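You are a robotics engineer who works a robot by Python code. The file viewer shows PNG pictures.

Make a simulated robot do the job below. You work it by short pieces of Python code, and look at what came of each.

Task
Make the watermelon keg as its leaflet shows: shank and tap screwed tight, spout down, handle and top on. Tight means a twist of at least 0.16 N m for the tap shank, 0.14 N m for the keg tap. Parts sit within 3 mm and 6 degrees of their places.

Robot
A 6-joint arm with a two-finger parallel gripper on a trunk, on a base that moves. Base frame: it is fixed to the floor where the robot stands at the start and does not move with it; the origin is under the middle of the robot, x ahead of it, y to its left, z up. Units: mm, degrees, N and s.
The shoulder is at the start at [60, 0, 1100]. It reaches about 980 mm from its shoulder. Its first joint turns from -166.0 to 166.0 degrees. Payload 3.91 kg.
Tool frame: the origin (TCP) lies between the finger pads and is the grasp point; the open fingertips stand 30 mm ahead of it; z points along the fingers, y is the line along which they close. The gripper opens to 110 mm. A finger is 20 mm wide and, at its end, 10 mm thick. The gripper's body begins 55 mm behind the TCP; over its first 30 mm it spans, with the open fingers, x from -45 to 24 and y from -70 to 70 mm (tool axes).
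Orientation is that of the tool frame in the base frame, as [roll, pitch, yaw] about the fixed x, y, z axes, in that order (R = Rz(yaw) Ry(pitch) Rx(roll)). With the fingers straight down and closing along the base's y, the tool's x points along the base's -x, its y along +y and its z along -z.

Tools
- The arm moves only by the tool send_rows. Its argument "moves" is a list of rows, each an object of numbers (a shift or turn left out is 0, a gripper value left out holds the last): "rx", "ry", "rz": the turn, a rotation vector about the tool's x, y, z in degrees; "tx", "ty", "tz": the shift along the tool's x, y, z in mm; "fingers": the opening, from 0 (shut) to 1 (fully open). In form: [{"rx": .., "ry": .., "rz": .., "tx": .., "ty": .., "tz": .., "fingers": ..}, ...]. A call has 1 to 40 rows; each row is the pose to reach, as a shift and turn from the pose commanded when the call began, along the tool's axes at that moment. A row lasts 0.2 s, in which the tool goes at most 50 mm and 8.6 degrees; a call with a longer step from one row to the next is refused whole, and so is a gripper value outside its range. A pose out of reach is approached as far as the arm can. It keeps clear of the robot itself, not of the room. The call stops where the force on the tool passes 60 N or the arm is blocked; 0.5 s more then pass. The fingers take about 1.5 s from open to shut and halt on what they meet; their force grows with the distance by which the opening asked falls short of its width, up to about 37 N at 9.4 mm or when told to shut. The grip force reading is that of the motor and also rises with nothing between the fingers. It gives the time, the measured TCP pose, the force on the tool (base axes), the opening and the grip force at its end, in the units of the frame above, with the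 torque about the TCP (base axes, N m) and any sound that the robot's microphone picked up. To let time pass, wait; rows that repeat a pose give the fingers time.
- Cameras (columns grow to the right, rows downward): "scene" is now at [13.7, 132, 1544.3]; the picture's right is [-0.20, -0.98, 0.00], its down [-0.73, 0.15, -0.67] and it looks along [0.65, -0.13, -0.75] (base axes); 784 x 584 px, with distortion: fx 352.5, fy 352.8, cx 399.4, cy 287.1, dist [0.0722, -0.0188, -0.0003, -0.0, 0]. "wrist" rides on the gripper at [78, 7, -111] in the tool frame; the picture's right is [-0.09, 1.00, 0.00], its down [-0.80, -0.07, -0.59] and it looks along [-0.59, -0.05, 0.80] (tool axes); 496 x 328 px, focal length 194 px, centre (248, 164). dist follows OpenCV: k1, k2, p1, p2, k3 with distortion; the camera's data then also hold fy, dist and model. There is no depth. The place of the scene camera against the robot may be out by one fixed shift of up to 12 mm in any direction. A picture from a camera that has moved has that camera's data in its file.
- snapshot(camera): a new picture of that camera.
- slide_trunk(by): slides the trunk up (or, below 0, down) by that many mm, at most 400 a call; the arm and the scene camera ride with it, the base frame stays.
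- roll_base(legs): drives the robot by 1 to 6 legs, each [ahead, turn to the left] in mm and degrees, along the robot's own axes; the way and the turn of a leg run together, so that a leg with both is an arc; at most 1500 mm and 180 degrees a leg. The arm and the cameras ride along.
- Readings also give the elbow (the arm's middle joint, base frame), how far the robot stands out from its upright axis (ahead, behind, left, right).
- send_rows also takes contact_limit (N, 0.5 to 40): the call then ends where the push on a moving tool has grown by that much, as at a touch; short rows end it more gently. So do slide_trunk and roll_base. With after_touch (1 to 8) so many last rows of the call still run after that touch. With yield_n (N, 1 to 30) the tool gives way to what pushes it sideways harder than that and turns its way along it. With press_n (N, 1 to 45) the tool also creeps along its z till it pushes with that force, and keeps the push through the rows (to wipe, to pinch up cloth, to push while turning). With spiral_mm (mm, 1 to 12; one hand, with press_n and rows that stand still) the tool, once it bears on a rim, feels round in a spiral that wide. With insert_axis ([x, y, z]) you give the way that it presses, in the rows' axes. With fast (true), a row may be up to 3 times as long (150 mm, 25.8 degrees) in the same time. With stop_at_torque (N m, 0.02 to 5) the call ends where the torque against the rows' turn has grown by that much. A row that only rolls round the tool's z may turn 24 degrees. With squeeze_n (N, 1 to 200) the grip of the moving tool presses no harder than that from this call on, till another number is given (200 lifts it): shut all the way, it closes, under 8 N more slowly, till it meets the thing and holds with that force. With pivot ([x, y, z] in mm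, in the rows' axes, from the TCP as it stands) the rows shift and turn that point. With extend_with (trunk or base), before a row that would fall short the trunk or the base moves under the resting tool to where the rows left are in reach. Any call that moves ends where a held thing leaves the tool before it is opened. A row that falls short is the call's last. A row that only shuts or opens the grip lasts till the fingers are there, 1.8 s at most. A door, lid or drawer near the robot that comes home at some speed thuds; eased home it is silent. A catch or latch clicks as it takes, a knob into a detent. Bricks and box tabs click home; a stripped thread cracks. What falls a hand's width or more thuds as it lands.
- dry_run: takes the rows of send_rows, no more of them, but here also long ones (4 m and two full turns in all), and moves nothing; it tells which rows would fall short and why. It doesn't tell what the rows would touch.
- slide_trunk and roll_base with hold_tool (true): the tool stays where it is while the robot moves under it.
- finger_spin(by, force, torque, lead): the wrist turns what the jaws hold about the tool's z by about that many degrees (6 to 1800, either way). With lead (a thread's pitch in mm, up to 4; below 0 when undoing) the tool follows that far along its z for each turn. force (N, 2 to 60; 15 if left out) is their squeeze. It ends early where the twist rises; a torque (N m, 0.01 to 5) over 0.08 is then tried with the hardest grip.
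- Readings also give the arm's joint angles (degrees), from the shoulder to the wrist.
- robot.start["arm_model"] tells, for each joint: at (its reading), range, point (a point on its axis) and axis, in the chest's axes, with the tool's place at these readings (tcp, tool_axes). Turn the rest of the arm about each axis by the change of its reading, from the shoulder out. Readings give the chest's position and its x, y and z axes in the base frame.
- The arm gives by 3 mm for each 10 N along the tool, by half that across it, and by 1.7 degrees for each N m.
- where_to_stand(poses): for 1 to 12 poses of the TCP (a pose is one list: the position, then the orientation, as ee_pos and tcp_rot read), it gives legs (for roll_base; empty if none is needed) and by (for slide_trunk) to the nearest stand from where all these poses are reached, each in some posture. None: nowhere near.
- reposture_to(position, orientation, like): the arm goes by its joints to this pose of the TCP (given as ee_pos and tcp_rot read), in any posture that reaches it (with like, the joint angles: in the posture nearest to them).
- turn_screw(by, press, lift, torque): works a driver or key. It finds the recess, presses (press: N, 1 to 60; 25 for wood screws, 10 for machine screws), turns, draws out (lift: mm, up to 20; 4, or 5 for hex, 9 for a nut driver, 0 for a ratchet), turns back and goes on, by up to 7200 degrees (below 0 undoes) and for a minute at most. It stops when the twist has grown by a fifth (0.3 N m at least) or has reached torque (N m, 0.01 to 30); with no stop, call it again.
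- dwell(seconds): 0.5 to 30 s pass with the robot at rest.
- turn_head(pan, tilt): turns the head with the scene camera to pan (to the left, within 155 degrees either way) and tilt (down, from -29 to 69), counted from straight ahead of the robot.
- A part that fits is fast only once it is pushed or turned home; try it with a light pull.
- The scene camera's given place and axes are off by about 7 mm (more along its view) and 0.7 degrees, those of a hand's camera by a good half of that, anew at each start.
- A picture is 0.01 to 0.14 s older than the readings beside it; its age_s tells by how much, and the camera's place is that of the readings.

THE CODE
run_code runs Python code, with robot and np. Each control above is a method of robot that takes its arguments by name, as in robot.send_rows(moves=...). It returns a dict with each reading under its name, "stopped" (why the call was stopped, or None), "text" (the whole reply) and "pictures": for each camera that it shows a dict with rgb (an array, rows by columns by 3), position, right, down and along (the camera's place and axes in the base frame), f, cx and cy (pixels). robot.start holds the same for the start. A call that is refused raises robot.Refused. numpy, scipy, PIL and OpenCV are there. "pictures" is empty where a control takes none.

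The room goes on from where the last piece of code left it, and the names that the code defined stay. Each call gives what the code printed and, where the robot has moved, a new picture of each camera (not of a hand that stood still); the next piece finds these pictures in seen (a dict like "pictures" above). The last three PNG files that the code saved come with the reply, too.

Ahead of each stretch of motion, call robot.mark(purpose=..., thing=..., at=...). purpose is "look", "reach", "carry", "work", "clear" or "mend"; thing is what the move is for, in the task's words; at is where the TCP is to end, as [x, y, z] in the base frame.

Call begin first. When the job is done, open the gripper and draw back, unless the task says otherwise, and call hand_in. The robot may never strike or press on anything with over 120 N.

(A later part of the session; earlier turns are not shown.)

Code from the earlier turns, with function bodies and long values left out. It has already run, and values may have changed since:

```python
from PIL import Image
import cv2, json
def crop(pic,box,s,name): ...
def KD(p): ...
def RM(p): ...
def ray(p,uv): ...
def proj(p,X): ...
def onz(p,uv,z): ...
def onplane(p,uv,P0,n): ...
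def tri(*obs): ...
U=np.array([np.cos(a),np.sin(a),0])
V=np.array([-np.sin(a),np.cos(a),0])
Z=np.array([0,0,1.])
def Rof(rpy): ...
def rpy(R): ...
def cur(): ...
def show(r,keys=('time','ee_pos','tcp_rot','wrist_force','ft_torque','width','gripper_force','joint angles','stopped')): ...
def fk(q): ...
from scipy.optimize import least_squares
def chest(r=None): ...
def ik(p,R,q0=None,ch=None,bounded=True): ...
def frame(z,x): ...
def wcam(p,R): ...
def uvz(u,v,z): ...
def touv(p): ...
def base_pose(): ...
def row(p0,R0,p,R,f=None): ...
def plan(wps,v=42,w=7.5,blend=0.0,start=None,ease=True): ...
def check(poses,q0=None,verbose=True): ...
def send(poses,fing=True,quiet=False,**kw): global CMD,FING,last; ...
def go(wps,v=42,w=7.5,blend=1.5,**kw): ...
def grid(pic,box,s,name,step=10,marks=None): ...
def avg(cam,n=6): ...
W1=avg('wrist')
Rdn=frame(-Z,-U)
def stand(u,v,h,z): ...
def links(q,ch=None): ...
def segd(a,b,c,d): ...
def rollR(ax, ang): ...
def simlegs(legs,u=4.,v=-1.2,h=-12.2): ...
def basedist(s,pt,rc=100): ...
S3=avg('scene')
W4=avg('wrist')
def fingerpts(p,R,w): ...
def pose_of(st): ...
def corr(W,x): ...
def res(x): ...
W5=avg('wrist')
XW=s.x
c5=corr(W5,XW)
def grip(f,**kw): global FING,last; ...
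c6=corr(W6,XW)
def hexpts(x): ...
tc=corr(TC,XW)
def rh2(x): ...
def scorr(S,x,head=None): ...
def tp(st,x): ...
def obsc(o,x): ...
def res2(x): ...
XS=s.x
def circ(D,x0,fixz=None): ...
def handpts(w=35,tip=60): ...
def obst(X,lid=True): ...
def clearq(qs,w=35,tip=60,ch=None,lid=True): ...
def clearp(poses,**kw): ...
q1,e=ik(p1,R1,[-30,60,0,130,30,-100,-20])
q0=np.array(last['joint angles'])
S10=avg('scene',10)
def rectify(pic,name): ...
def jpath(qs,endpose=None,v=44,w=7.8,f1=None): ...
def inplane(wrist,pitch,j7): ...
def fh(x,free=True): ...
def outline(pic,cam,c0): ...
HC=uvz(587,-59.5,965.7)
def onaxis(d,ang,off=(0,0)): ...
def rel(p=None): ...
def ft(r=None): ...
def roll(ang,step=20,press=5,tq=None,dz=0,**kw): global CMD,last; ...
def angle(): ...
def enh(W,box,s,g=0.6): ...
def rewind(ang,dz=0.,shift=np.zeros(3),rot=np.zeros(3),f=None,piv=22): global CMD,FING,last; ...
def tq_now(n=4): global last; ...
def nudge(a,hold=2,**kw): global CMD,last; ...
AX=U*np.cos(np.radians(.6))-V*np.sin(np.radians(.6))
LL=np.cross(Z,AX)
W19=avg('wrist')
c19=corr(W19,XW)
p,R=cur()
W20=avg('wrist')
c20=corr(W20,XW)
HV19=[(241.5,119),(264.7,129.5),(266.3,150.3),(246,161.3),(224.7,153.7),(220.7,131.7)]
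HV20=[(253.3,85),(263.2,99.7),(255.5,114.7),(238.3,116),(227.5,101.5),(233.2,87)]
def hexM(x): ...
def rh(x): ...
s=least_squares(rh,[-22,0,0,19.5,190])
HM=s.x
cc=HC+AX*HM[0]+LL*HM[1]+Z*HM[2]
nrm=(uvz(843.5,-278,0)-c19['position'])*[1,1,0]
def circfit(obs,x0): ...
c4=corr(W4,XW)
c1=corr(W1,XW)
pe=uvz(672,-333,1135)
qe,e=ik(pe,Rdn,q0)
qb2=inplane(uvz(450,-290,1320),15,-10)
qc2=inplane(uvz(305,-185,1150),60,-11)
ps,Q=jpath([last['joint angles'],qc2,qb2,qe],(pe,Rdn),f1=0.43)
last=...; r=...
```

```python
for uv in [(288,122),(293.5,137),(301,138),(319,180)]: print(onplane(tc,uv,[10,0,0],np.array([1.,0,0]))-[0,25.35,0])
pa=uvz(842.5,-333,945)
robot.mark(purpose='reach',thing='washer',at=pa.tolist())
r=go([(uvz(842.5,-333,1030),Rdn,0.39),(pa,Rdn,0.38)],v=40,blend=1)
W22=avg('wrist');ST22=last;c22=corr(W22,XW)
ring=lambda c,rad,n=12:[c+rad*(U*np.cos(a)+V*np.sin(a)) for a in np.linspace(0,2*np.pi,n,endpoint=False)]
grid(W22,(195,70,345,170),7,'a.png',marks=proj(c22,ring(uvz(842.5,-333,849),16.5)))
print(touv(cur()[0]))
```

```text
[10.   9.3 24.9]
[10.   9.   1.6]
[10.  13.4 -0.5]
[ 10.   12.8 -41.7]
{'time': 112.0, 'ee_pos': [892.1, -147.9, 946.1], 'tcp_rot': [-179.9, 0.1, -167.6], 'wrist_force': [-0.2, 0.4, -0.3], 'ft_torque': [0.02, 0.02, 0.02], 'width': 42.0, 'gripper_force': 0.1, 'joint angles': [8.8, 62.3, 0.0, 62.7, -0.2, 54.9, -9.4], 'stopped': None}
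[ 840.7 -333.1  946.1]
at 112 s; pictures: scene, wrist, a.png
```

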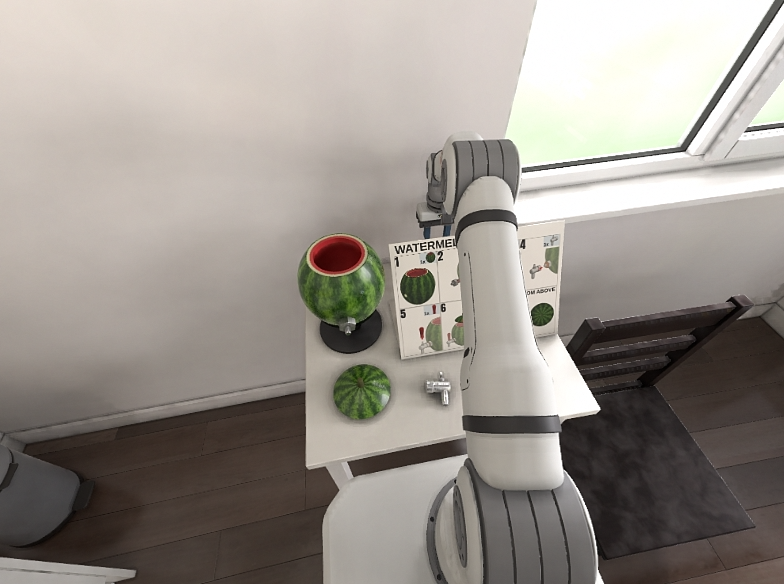

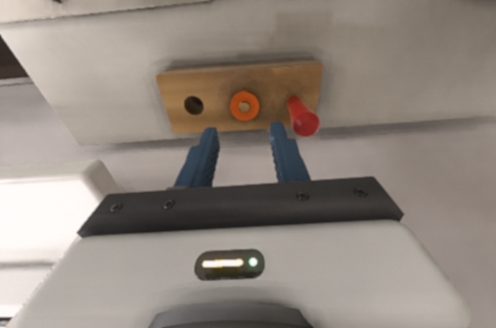

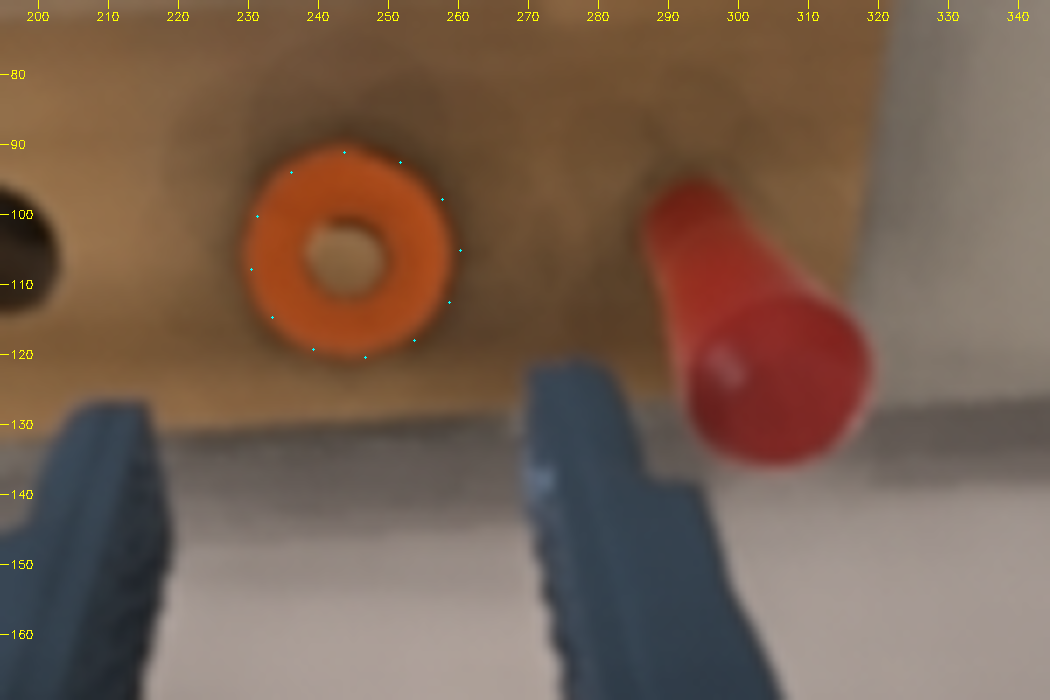

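```python
def orange_contour(W,near,rad=30):
    a=W['rgb'].astype(float);m=(a[...,0]-1.55*a[...,1])/(a[...,0]+10)
    S=6;x0,y0=int(near[0]-rad),int(near[1]-rad)
    mm=cv2.resize(m[y0:y0+2*rad,x0:x0+2*rad],None,fx=S,fy=S,interpolation=cv2.INTER_CUBIC)
    inside=np.percentile(mm[mm>0.15],60);outside=np.median(mm[mm<0.15]);b=(mm>(inside+outside)/2).astype(np.uint8)
    cs,h=cv2.findContours(b,cv2.RETR_CCOMP,cv2.CHAIN_APPROX_NONE)
    cs=[c[:,0]/S+[x0-.5+.5/S,y0-.5+.5/S] for c in cs if len(c)>60]
    cs.sort(key=lambda c:-len(c));return cs
def fit_tool_circle(pts,x0,rad=None,z=None):
    def f(x):
        zz=z if z is not None else x[2];rr=rad or x[3]
        return np.array([np.linalg.norm(onz(tc,uv,zz)[:2]-x[:2])-rr for uv in pts])
    s=least_squares(f,x0,loss='soft_l1',f_scale=.3);return np.round(s.x,2),round(float(np.std(s.fun)),2)
cs=orange_contour(W22,(244,106),22);o=cs[0][::12]
print(fit_tool_circle(o,[0,0,96,16.5],z=97.5),fit_tool_circle(o,[0,0,96,16.5],rad=16.5))
obs=[(c22,o),(c5,orange_contour(W5,(302,108),24)[0][::12]),(c4,orange_contour(W4,(283,89),16)[0][::12])]
print(circfit(obs,[843,-333,848,16.5])[0])
x,_=fit_tool_circle(o,[0,0,96,16.5],z=97.5)
p,R=cur();pa=p+R@np.array([x[0],x[1],0]);pa[2]=876.5;print(touv(pa))
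robot.mark(purpose='reach',thing='washer',at=pa.tolist())
CMD=None
r=go([(pa,R)],v=15,contact_limit=5)
W23=avg('wrist');ST23=last;c23=corr(W23,XW)
o2=orange_contour(W23,(243,133),30)[0][::12]
print(fit_tool_circle(o2,[0,0,27,16.5],z=27.5),fit_tool_circle(o2,[0,0,27,16.5],rad=16.5),circfit(obs+[(c23,o2)],[843,-333,848,16.5])[0],touv(cur()[0]))
grid(W23,(200,100,290,170),12,'a.png',5,marks=o2)
```

```text
(array([-1. , -0.5, 96. , 17.2]), 0.27) (array([ 2.1, -0.1, 89. , 16.5]), 0.26)
[842.2, -333.7, 848.8, 17.4]
[ 841.7 -333.5  876.5]
{'time': 115.4, 'ee_pos': [893.4, -148.1, 875.6], 'tcp_rot': [-179.9, 0.1, -167.6], 'wrist_force': [-0.1, 0.4, -0.5], 'ft_torque': [-0.01, -0.02, -0.03], 'width': 42.0, 'gripper_force': 0.1, 'joint angles': [8.8, 69.3, 0.0, 59.9, -0.2, 50.6, -9.4], 'stopped': None}
(array([ 1.6,  0.1, 26. , 16.9]), 0.4) (array([ 3.5,  0.3, 23.8, 16.5]), 0.39) [843.4, -333.0, 844.9, 17.6] [ 841.9 -333.6  875.6]
at 115 s; pictures: scene, wrist, a.png
```

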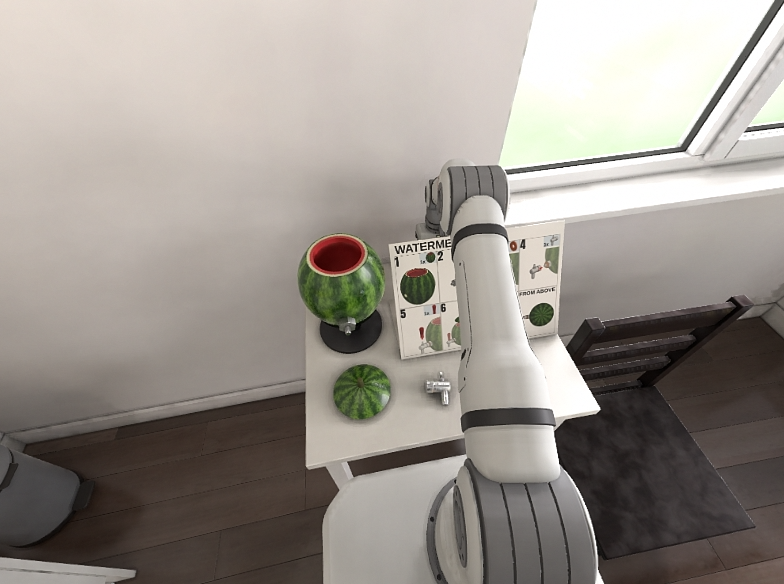

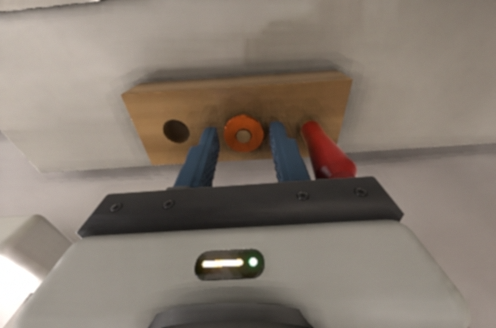

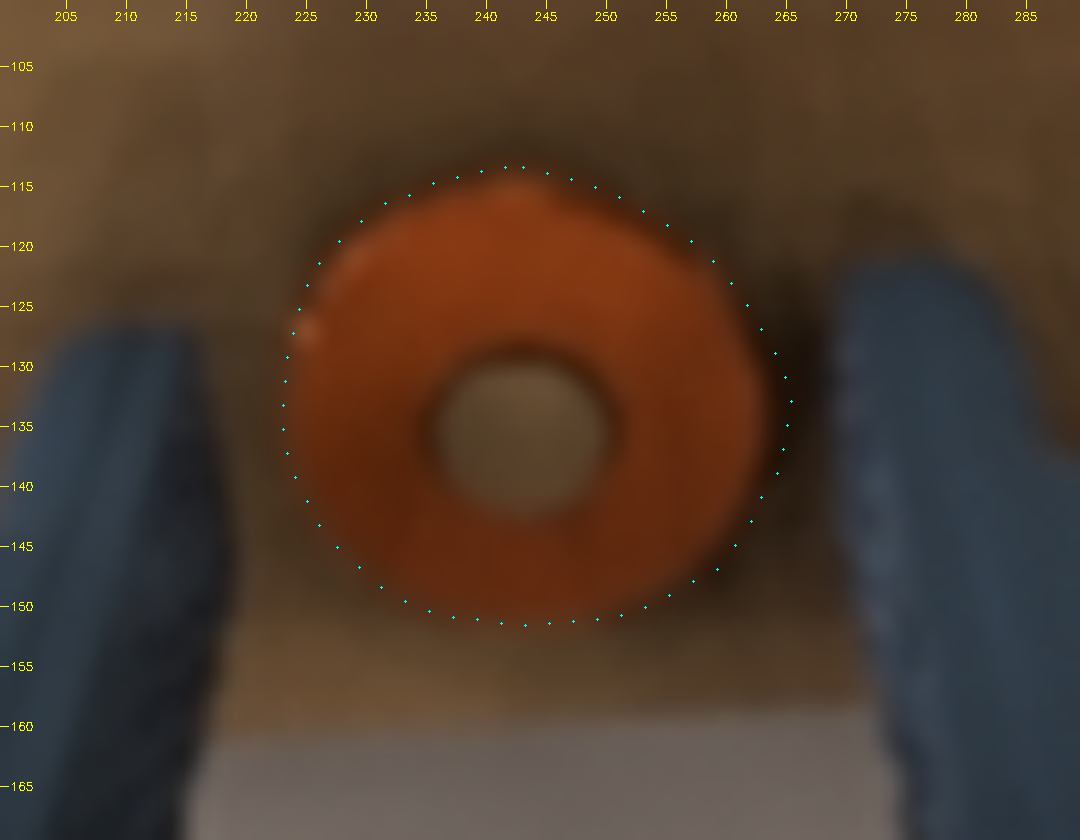

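```python
robot.mark(purpose='reach',thing='washer',at=(cur()[0]-Z*1.5).tolist())
r=robot.send_rows(moves=[dict(tx=0.4,tz=1.6)]);last=r;CMD=None
r=grip(0,squeeze_n=14)
W24=avg('wrist',3);ST24=last
p,R=cur()
robot.mark(purpose='carry',thing='washer',at=(p+Z*40).tolist())
r=go([(p+Z*40,R)],v=12,contact_limit=10)
W25=avg('wrist');ST25=last
grid(W24,(200,100,290,170),10,'a.png',5);grid(W25,(200,80,290,170),10,'b.png',5)
```

```text
{'time': 117.6, 'ee_pos': [893.4, -147.9, 874.5], 'tcp_rot': [-179.9, 0.0, -167.6], 'wrist_force': [-0.5, 0.3, 0.9], 'ft_torque': [-0.04, 0.02, -0.03], 'width': 31.3, 'gripper_force': 10.7, 'joint angles': [8.9, 69.5, 0.0, 59.7, -0.2, 50.8, -9.5], 'stopped': None}
{'time': 119.6, 'ee_pos': [893.5, -148.7, 914.3], 'tcp_rot': [-179.9, -0.2, -168.0], 'wrist_force': [0.2, 1.1, 0.1], 'ft_torque': [-0.01, -0.01, 0.03], 'width': 31.3, 'gripper_force': 10.9, 'joint angles': [9.0, 65.5, 0.0, 61.3, -0.2, 53.3, -9.2], 'stopped': None}
at 120 s; pictures: scene, wrist, a.png, b.png
```

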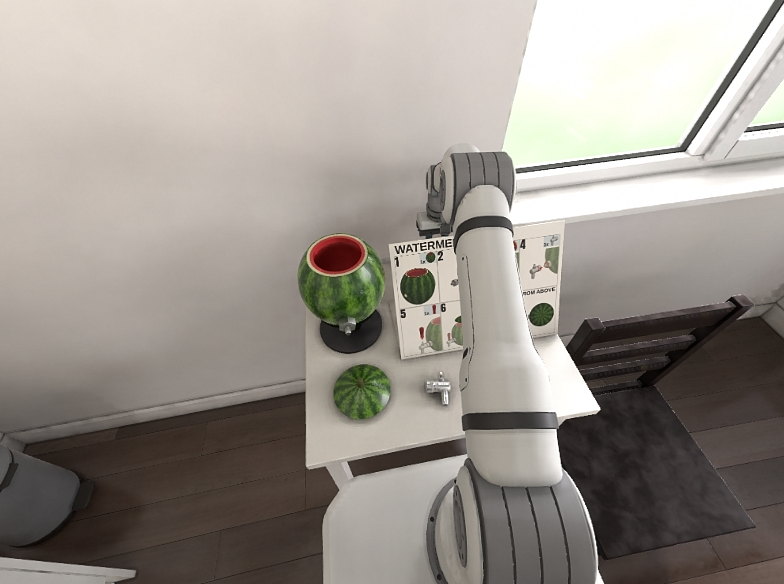

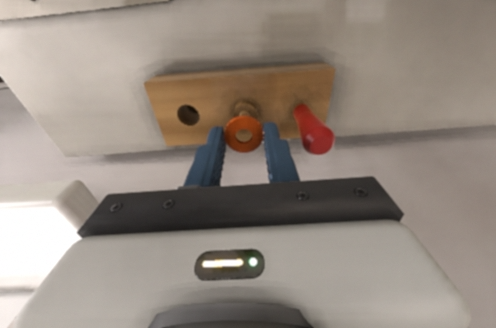

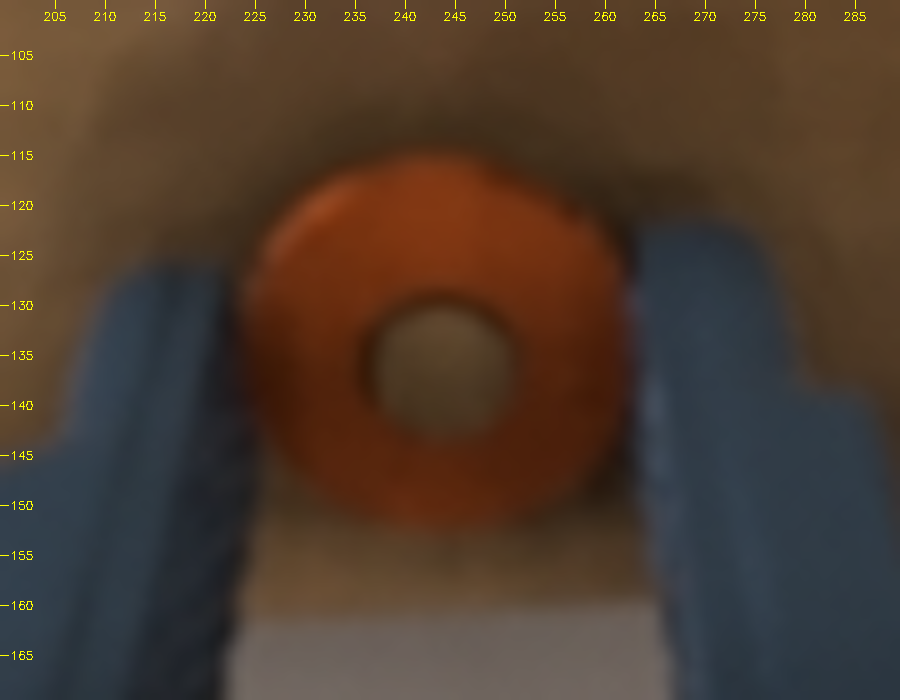

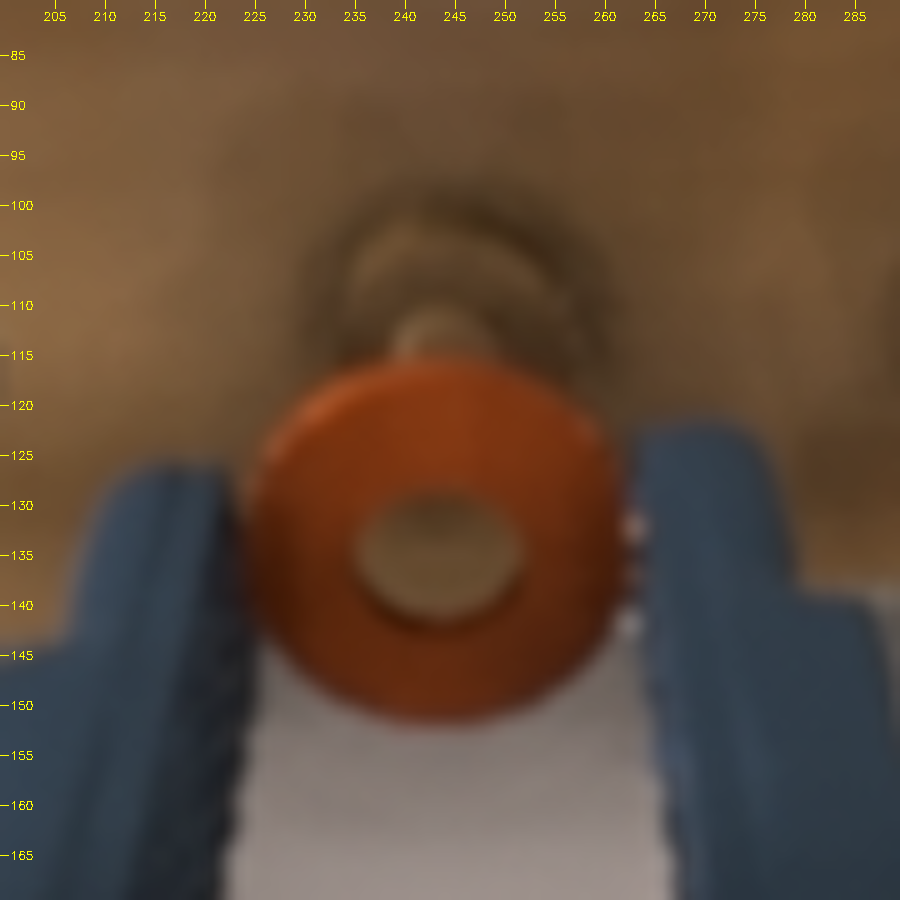

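```python
pa=uvz(835,-333,1140)
robot.mark(purpose='carry',thing='washer',at=(HC-AX*95).tolist())
r=go([(uvz(842,-333,1030),Rdn),(pa,Rdn)],v=42,blend=1)
S26=avg('scene');ST26=last
r=robot.roll_base(legs=[[-165,0]]);last=r;CMD=None;print(touv(chest()[0]),touv(cur()[0]),r['robot x, y, heading'])
p1,R1=onaxis(-105,165,(1,0))
q1w,e=ik(p1,R1,q1)
qb2=inplane(uvz(450,-290,1320),15,-10);qc2=inplane(uvz(305,-185,1150),60,-10)
ps,Q=jpath([last['joint angles'],qb2,qc2,q1w],(p1,R1));cl=clearq(Q,w=32,tip=30);print(len(ps),cl)
assert min(cl.values())>35
r=send(ps)
W27=avg('wrist');ST27=last;c27=corr(W27,XW)
print(rel(),angle())
grid(W27,(205,80,285,165),11,'a.png',5,marks=proj(c27,hexM(HM)))
grid(S26,(410,150,470,205),12,'b.png',5)
```

```text
{'time': 121.5, 'ee_pos': [886.7, -148.8, 1140.0], 'tcp_rot': [179.7, 0.2, -168.0], 'wrist_force': [-1.1, -0.3, 0.0], 'ft_torque': [0.01, -0.01, -0.01], 'width': 31.3, 'gripper_force': 11.0, 'joint angles': [9.2, 48.7, 0.0, 58.0, 0.4, 73.1, -9.6], 'stopped': None}
[ -73.5 -216.6 1179.9] [ 668.5 -332.9 1139.7] [-25.1, -230.8, 11.9]
17 {'melon': 58, 'leaf': 75, 'table': 53, 'wall': 205, 'lid': 34, 'arm_melon': 233, 'arm_leaf': 239, 'arm_table': 334, 'arm_wall': 201, 'arm_lid': 101}
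Traceback (most recent call last):
  File "code49", line 11, in <module>
    assert min(cl.values())>35
           ^^^^^^^^^^^^^^^^^^^
AssertionError
at 124 s; pictures: scene, wrist
```

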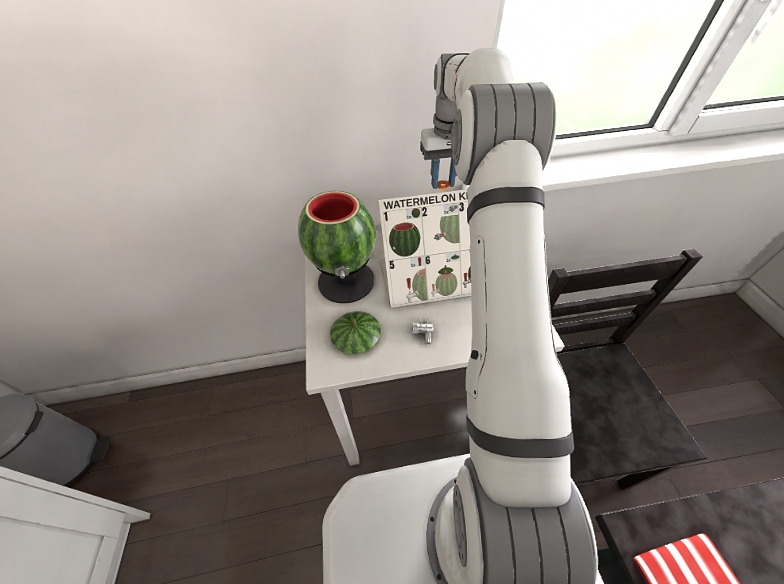

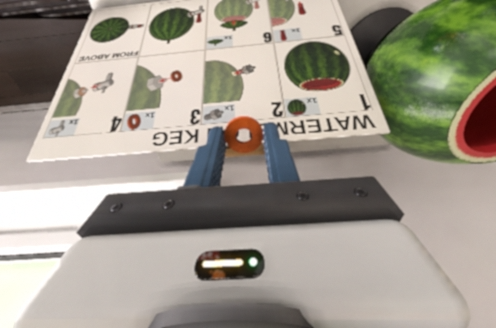

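```python
_obst=obst
EXTRA={'shank':[(HC-AX*15,20),(HC-AX*33,7)]}
def obst(X,lid=True):
    d=_obst(X,lid)
    for k,L in EXTRA.items(): d[k]=min(np.linalg.norm(X-c,axis=1).min()-rad for c,rad in L)
    return d
cl=clearq(Q,w=32,tip=30);print(cl)
assert min(cl.values())>25
robot.mark(purpose='carry',thing='washer',at=p1.tolist())
r=send(ps)
W27=avg('wrist');ST27=last;c27=corr(W27,XW)
print(rel(),angle())
grid(W27,(205,80,285,165),11,'a.png',5,marks=proj(c27,hexM(HM)))
grid(S26,(410,150,470,205),12,'b.png',5)
```

```text
{'melon': 58, 'leaf': 75, 'table': 53, 'wall': 205, 'lid': 34, 'shank': 32, 'arm_melon': 233, 'arm_leaf': 239, 'arm_table': 334, 'arm_wall': 201, 'arm_lid': 101, 'arm_shank': 206}
{'time': 127.7, 'ee_pos': [482.3, 46.2, 967.6], 'tcp_rot': [-89.5, 74.7, -77.9], 'wrist_force': [1.0, -0.5, -0.6], 'ft_torque': [-0.01, -0.04, 0.03], 'width': 31.3, 'gripper_force': 11.1, 'joint angles': [-29.9, 61.6, 0.0, 130.1, 30.6, -100.2, -9.4], 'stopped': None}
[-105.9    1.6    1.9] 164.70055527599416
at 128 s; pictures: scene, wrist, a.png, b.png
```

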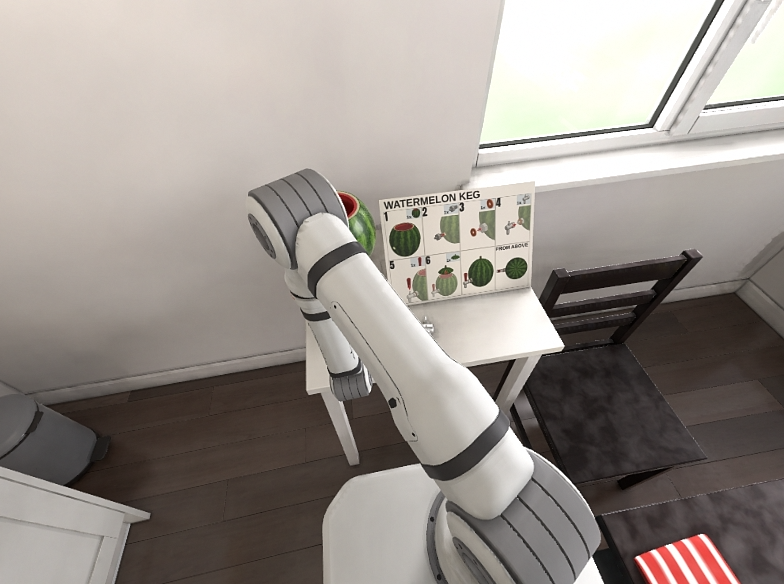

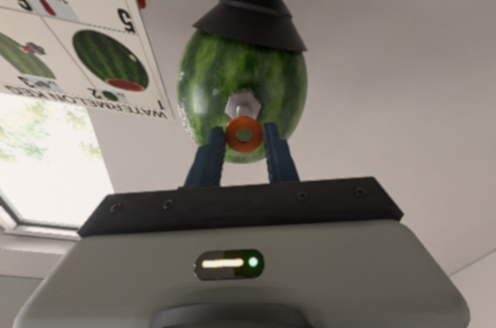

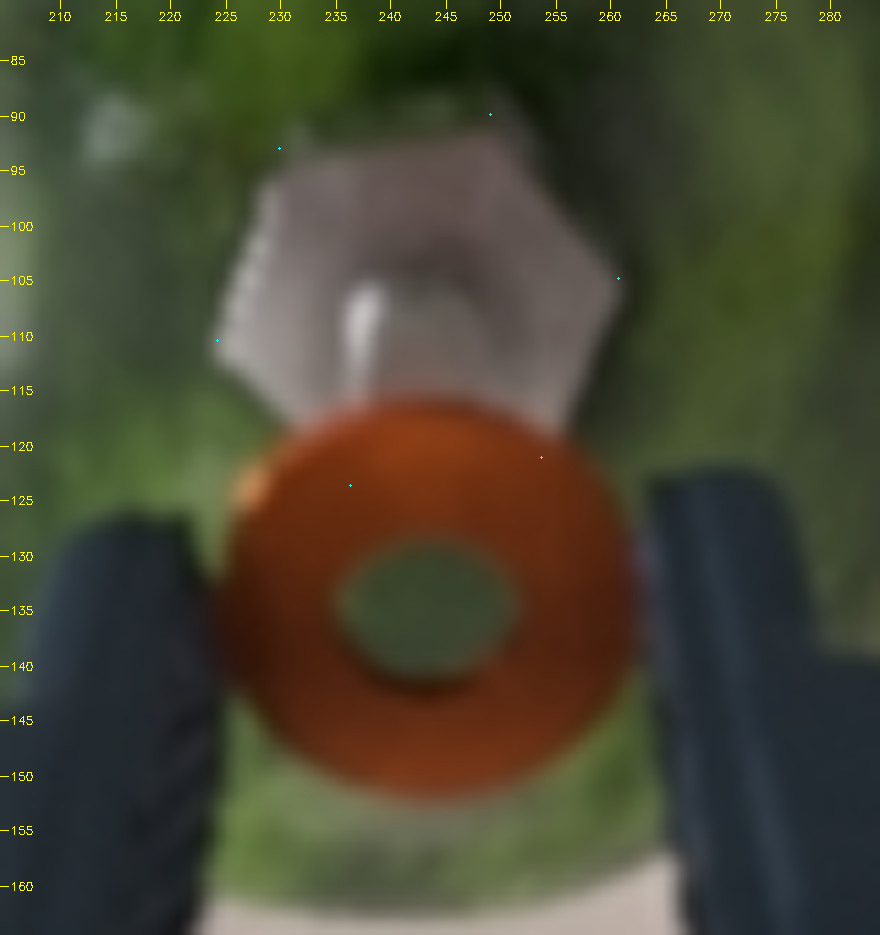

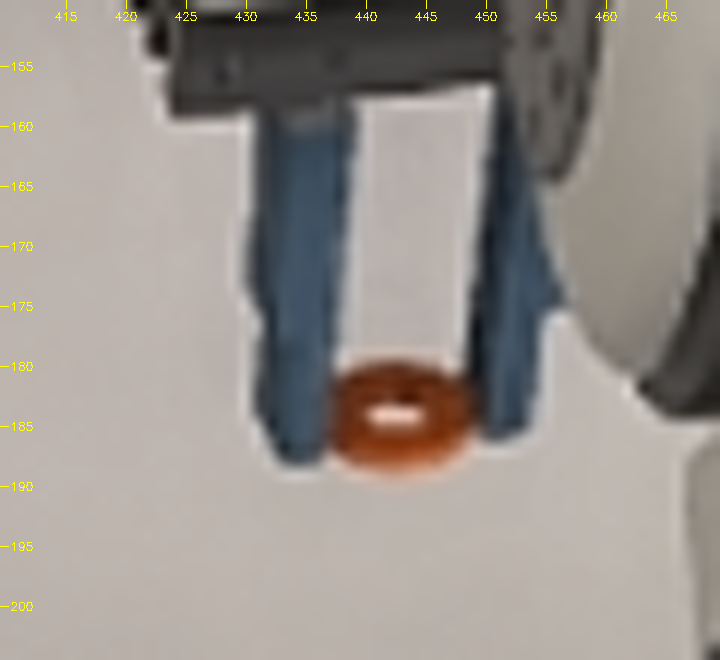

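```python
def hex_in_tool(obs,z,a0,free=False):
    def f(x):
        zz=x[3] if free else z
        return np.concatenate([proj(tc,[x[0]+19.2*np.cos(np.radians(60*k+x[2])),x[1]+19.2*np.sin(np.radians(60*k+x[2])),zz])[0]-uv for k,uv in obs.items()])
    s=least_squares(f,[0,0,a0,z]);return np.round(s.x,2),np.round(s.fun,1)
ob={0:(249.3,91.3),1:(261,105.5),4:(223.8,111.7),5:(229.7,94.7)}
print(hex_in_tool(ob,83.5,26),hex_in_tool(ob,83.5,26,True))
wc=onz(tc,(243.4,134.7),26.5);print('washer',np.round(wc,2).tolist())
hx,_=hex_in_tool(ob,83.5,26)
dx,dy=hx[0]-wc[0],hx[1]-wc[1];print(dx,dy)
p,R=cur();Rt=rollR(AX,165)
# the shank's axis, seen from the present tool frame
cface=p+R@np.array([hx[0],hx[1],83.5]);print('face rel',rel(cface))
pt=cface-AX*(16.5+28+4)-Rt@np.array([wc[0],wc[1],0])
robot.mark(purpose='carry',thing='washer',at=pt.tolist())
CMD=None
r=go([(pt,Rt)],v=14)
W28=avg('wrist');ST28=last;c28=corr(W28,XW);print(rel())
grid(enh(W28,(0,0,1,1),1,.8),(210,90,280,160),13,'a.png',5,marks=proj(c28,hexM(HM)))
```

```text
(array([ 1.4, -2.1, 25.9, 83.5]), array([-0.3, -0.2, -0.2,  0.4,  0.5,  0.2,  0.1, -0.3])) (array([ 1.9, -2. , 25.9, 82. ]), array([-0.3, -0.3, -0.1,  0.5,  0.4,  0.2,  0. , -0.4]))
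washer [1.65, -0.21, 26.5]
-0.2422140393026775 -1.881661513842305
face rel [-22.3  -0.7   1.3]
{'time': 129.6, 'ee_pos': [517.3, 50.4, 968.4], 'tcp_rot': [-90.3, 75.1, -78.7], 'wrist_force': [-0.7, -0.1, 0.0], 'ft_torque': [-0.01, 0.0, 0.0], 'width': 31.3, 'gripper_force': 11.5, 'joint angles': [-26.8, 61.1, 0.0, 125.6, 27.3, -95.9, -11.8], 'stopped': None}
[-70.7  -1.3   2.7]
at 130 s; pictures: scene, wrist, a.png
```

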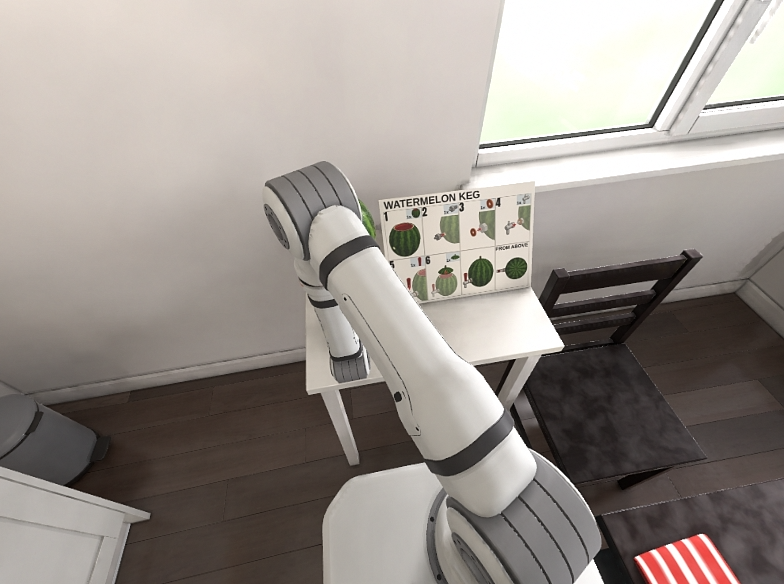

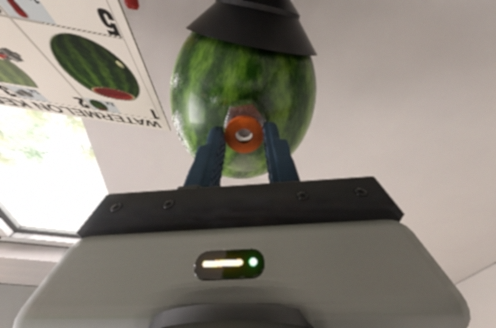

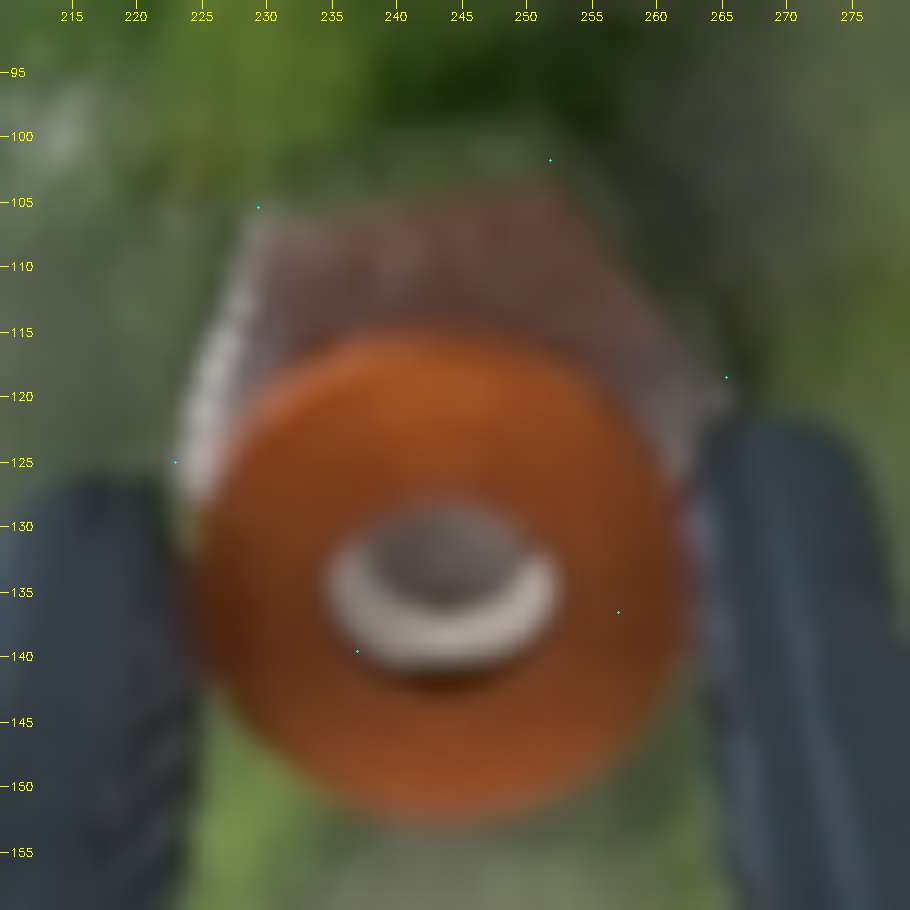

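```python
print(proj(tc,[1.65,-.2,32]),ft())
p,R=base_pose()
robot.mark(purpose='carry',thing='washer',at=(p+AX*20).tolist())
r=send(plan([(p+AX*23,R)],v=2,ease=False),contact_limit=4);print(rel(),ft())
W29=avg('wrist');ST29=last
grid(enh(W29,(0,0,1,1),1,.8),(210,95,280,165),13,'a.png',5)
print(r['text'])
```

```text
[[243.5 131.5]] {'F': [-0.7, 0.0, 0.0], 'T': [-0.01, 0.002, 0.0]}
{'time': 132.5, 'ee_pos': [536.8, 54.7, 966.8], 'tcp_rot': [-90.2, 75.1, -78.6], 'wrist_force': [-1.1, -1.0, 0.4], 'ft_torque': [0.03, 0.0, 0.01], 'width': 31.3, 'gripper_force': 11.1, 'joint angles': [-25.4, 61.1, 0.0, 123.0, 25.7, -93.7, -13.0], 'stopped': "stopped in row 12: the force on the tool changed by as much as was asked; the commanded pose now lies on the row's line, as far along as the tool got"}
[-50.8  -1.    1.1] {'F': [-1.3, -0.8, 0.4], 'T': [0.029, -0.006, 0.01]}
time: 132.5
ee_pos: [536.8, 54.7, 966.8]
tcp_rot: [-90.2, 75.1, -78.6]
wrist_force: [-1.1, -1.0, 0.4]
ft_torque: [0.03, 0.0, 0.01]
width: 31.3
gripper_force: 11.1
joint angles: [-25.4, 61.1, 0.0, 123.0, 25.7, -93.7, -13.0]
elbow: [326.5, 6.0, 1338.6]
joints allow a turn about the tool's z of: [180.0, -160.0]
trunk travel left (down, up): [-604.0, 6.0]
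robot x, y, heading: [-25.0, -230.8, 11.9]
stands out: [638.0, 260.0, 263.0, 263.0]
chest position: [-26.0, -227.1, 1179.9]
chest axes: [[0.9793, 0.2026, 0.0], [-0.2026, 0.9793, -0.0001], [0.0, 0.0001, 1.0]]
head pan, tilt: [-10.0, 49.9]
stopped in row 12: the force on the tool changed by as much as was asked; the commanded pose now lies on the row's line, as far along as the tool got
at 133 s; pictures: scene, wrist, a.png
```

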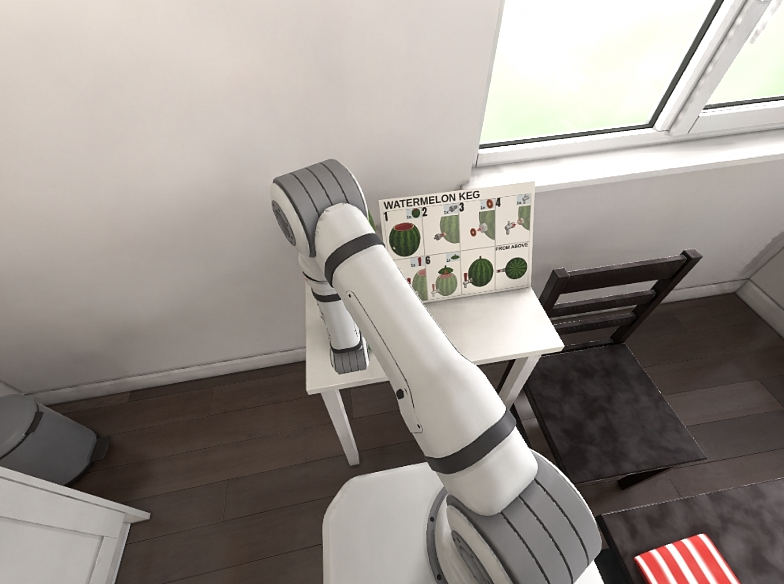

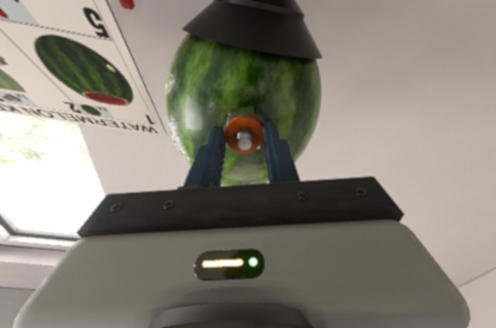

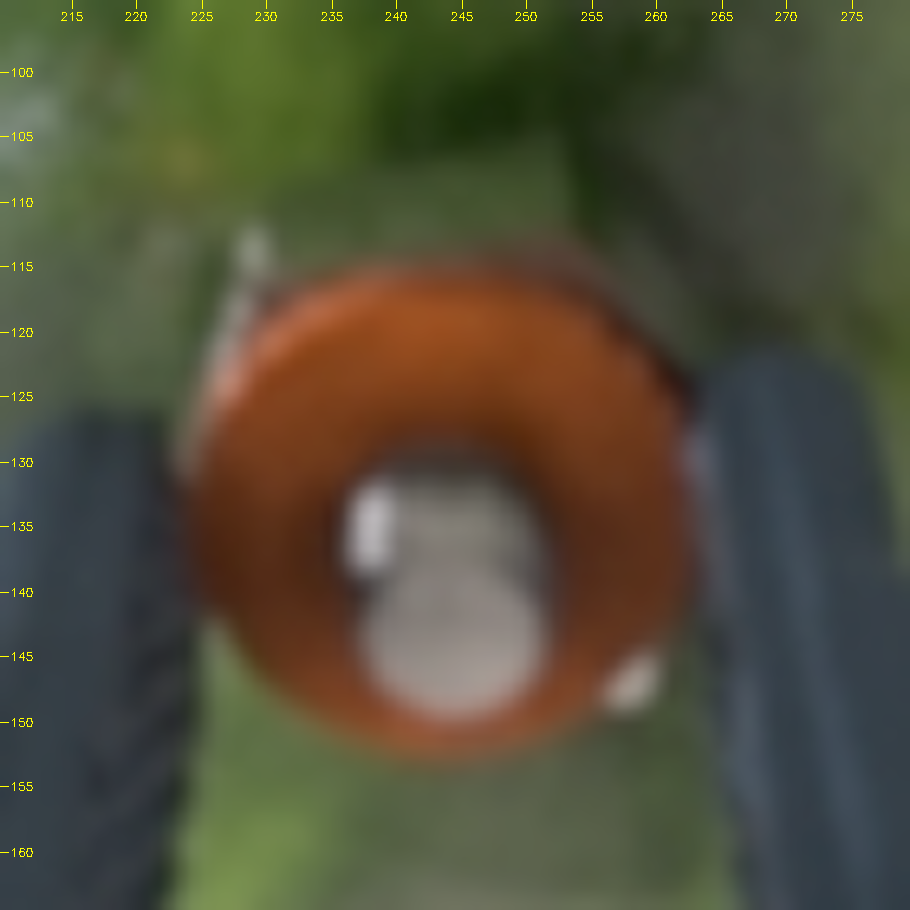

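```python
robot.mark(purpose='work',thing='washer',at=cur()[0].tolist())
r=robot.send_rows(moves=[dict(fingers=0.35)]);last=r;FING=.35;show(r)
W30=avg('wrist',4)
r=robot.send_rows(moves=[dict(tz=-5),dict(tz=-10),dict(tz=-10,fingers=0.155)]);last=r;FING=.155;show(r);print(rel())
r=robot.send_rows(moves=[dict(tz=2.*i) for i in range(1,7)],contact_limit=6);last=r;CMD=None;print(rel(),ft(),r['stopped'],[l for l in r['text'].split('\n') if 'sound' in l or 'heard' in l])
W31=avg('wrist',4)
grid(enh(W30,(0,0,1,1),1,.8),(210,95,280,165),11,'a.png',5);grid(enh(W31,(0,0,1,1),1,.8),(210,95,280,165),11,'b.png',5)
```

```text
{'time': 133.1, 'ee_pos': [536.8, 54.6, 966.5], 'tcp_rot': [-90.1, 75.2, -78.6], 'wrist_force': [-0.3, -0.2, 0.6], 'ft_torque': [0.03, 0.0, 0.03], 'width': 38.2, 'gripper_force': 0.1, 'joint angles': [-25.4, 61.2, 0.0, 123.0, 25.6, -93.7, -13.0], 'stopped': None}
{'time': 135.5, 'ee_pos': [527.1, 52.7, 966.9], 'tcp_rot': [-90.4, 75.3, -78.9], 'wrist_force': [0.3, -0.3, 0.1], 'ft_torque': [-0.01, -0.01, -0.03], 'width': 16.7, 'gripper_force': 0.2, 'joint angles': [-26.0, 61.1, 0.0, 124.3, 26.3, -94.8, -12.4], 'stopped': None}
[-60.7  -1.    1.2]
[-54.1   0.2   1.1] {'F': [-0.3, 0.5, 1.3], 'T': [0.041, 0.002, 0.04]} stopped in row 6: the force on the tool changed by as much as was asked; the commanded pose now lies on the row's line, as far along as the tool got []
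at 137 s; pictures: scene, wrist, a.png, b.png
```

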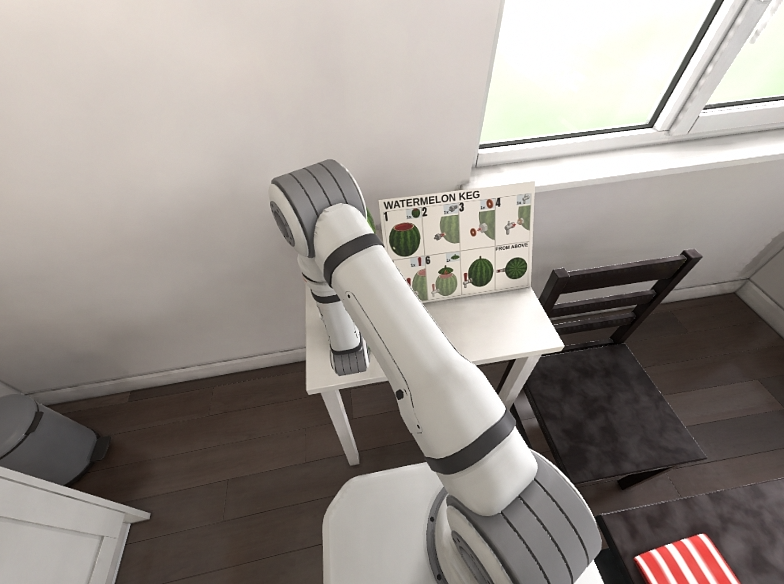

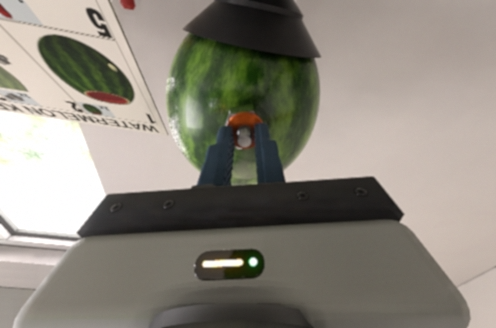

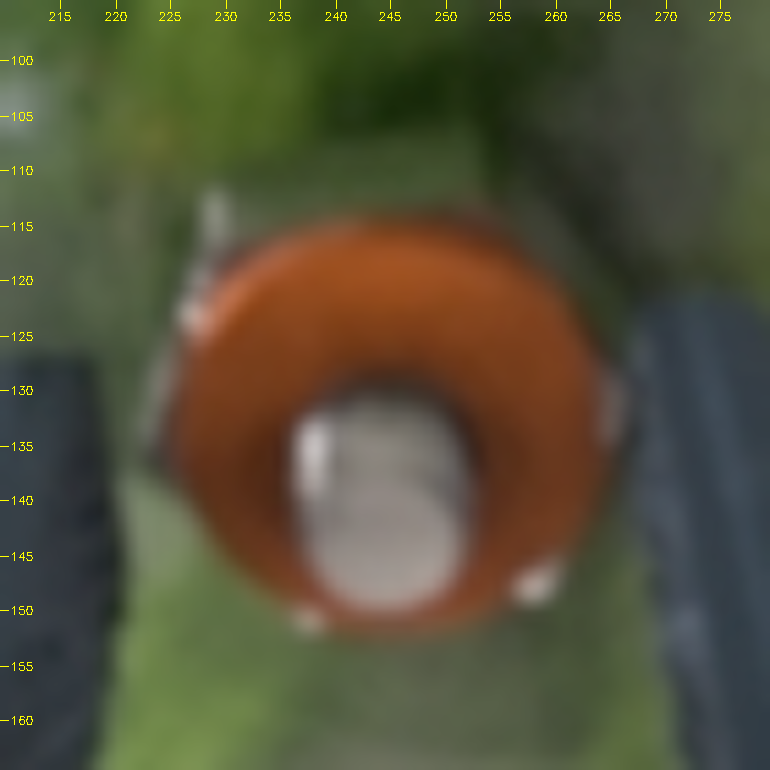

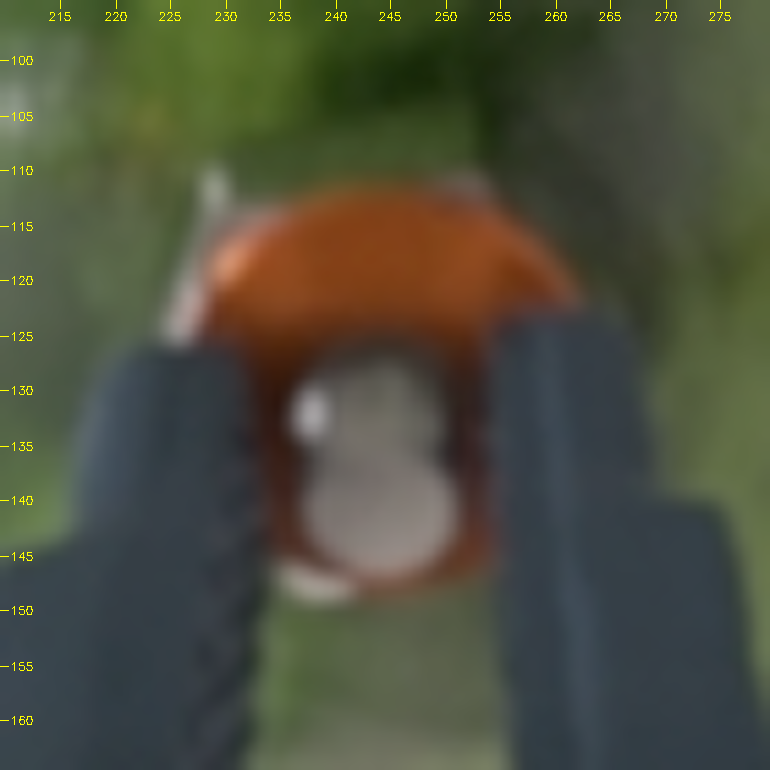

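```python
s3=scorr(S3,XS)
for nm,uv in dict(inlet=(426.2,386),collar=(432.5,386),nose=(450,386),spout_tip=(444.7,404),spout_root=(445,391),stem_tip=(440.3,371.5),stem_root=(441,380)).items():
    print(nm,touv(onz(s3,uv,809)))
def topview(pic,c0,half,z,s=8):
    us=np.linspace(c0[0]+half,c0[0]-half,int(2*half*s));vs=np.linspace(c0[1]+half,c0[1]-half,int(2*half*s))
    UU,VV=np.meshgrid(us,vs,indexing='ij');G=UU.reshape(-1,1)*U+VV.reshape(-1,1)*V+Z*z
    m=proj(pic,G).reshape(len(us),len(vs),2).astype(np.float32)
    im=cv2.remap(pic['rgb'],m[...,0],m[...,1],cv2.INTER_CUBIC)
    for k in range(int(np.ceil((c0[0]-half)/10))*10,int(c0[0]+half),10):
        y=int((c0[0]+half-k)*s);cv2.line(im,(0,y),(8,y),(255,255,0),1);cv2.putText(im,str(k),(10,y+4),0,.38,(0,0,255),1)
    for k in range(int(np.ceil((c0[1]-half)/10))*10,int(c0[1]+half),10):
        x=int((c0[1]+half-k)*s);cv2.line(im,(x,0),(x,8),(255,255,0),1);cv2.putText(im,str(k),(x-16,20),0,.38,(0,0,255),1)
    return im
Image.fromarray(np.hstack([topview(scorr(S,XS),(450,-260),60,809,5) for S in(S3,S10)])).save('a.png')
```

```text
inlet [ 469.4 -220.3  809. ]
collar [ 466.6 -235.   809. ]
nose [ 459. -276.  809.]
spout_tip [ 419.3 -251.9  809. ]
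spout_root [ 449.2 -261.   809. ]
stem_tip [ 499.5 -263.1  809. ]
stem_root [ 477.6 -258.9  809. ]
at 137 s; pictures: a.png
```

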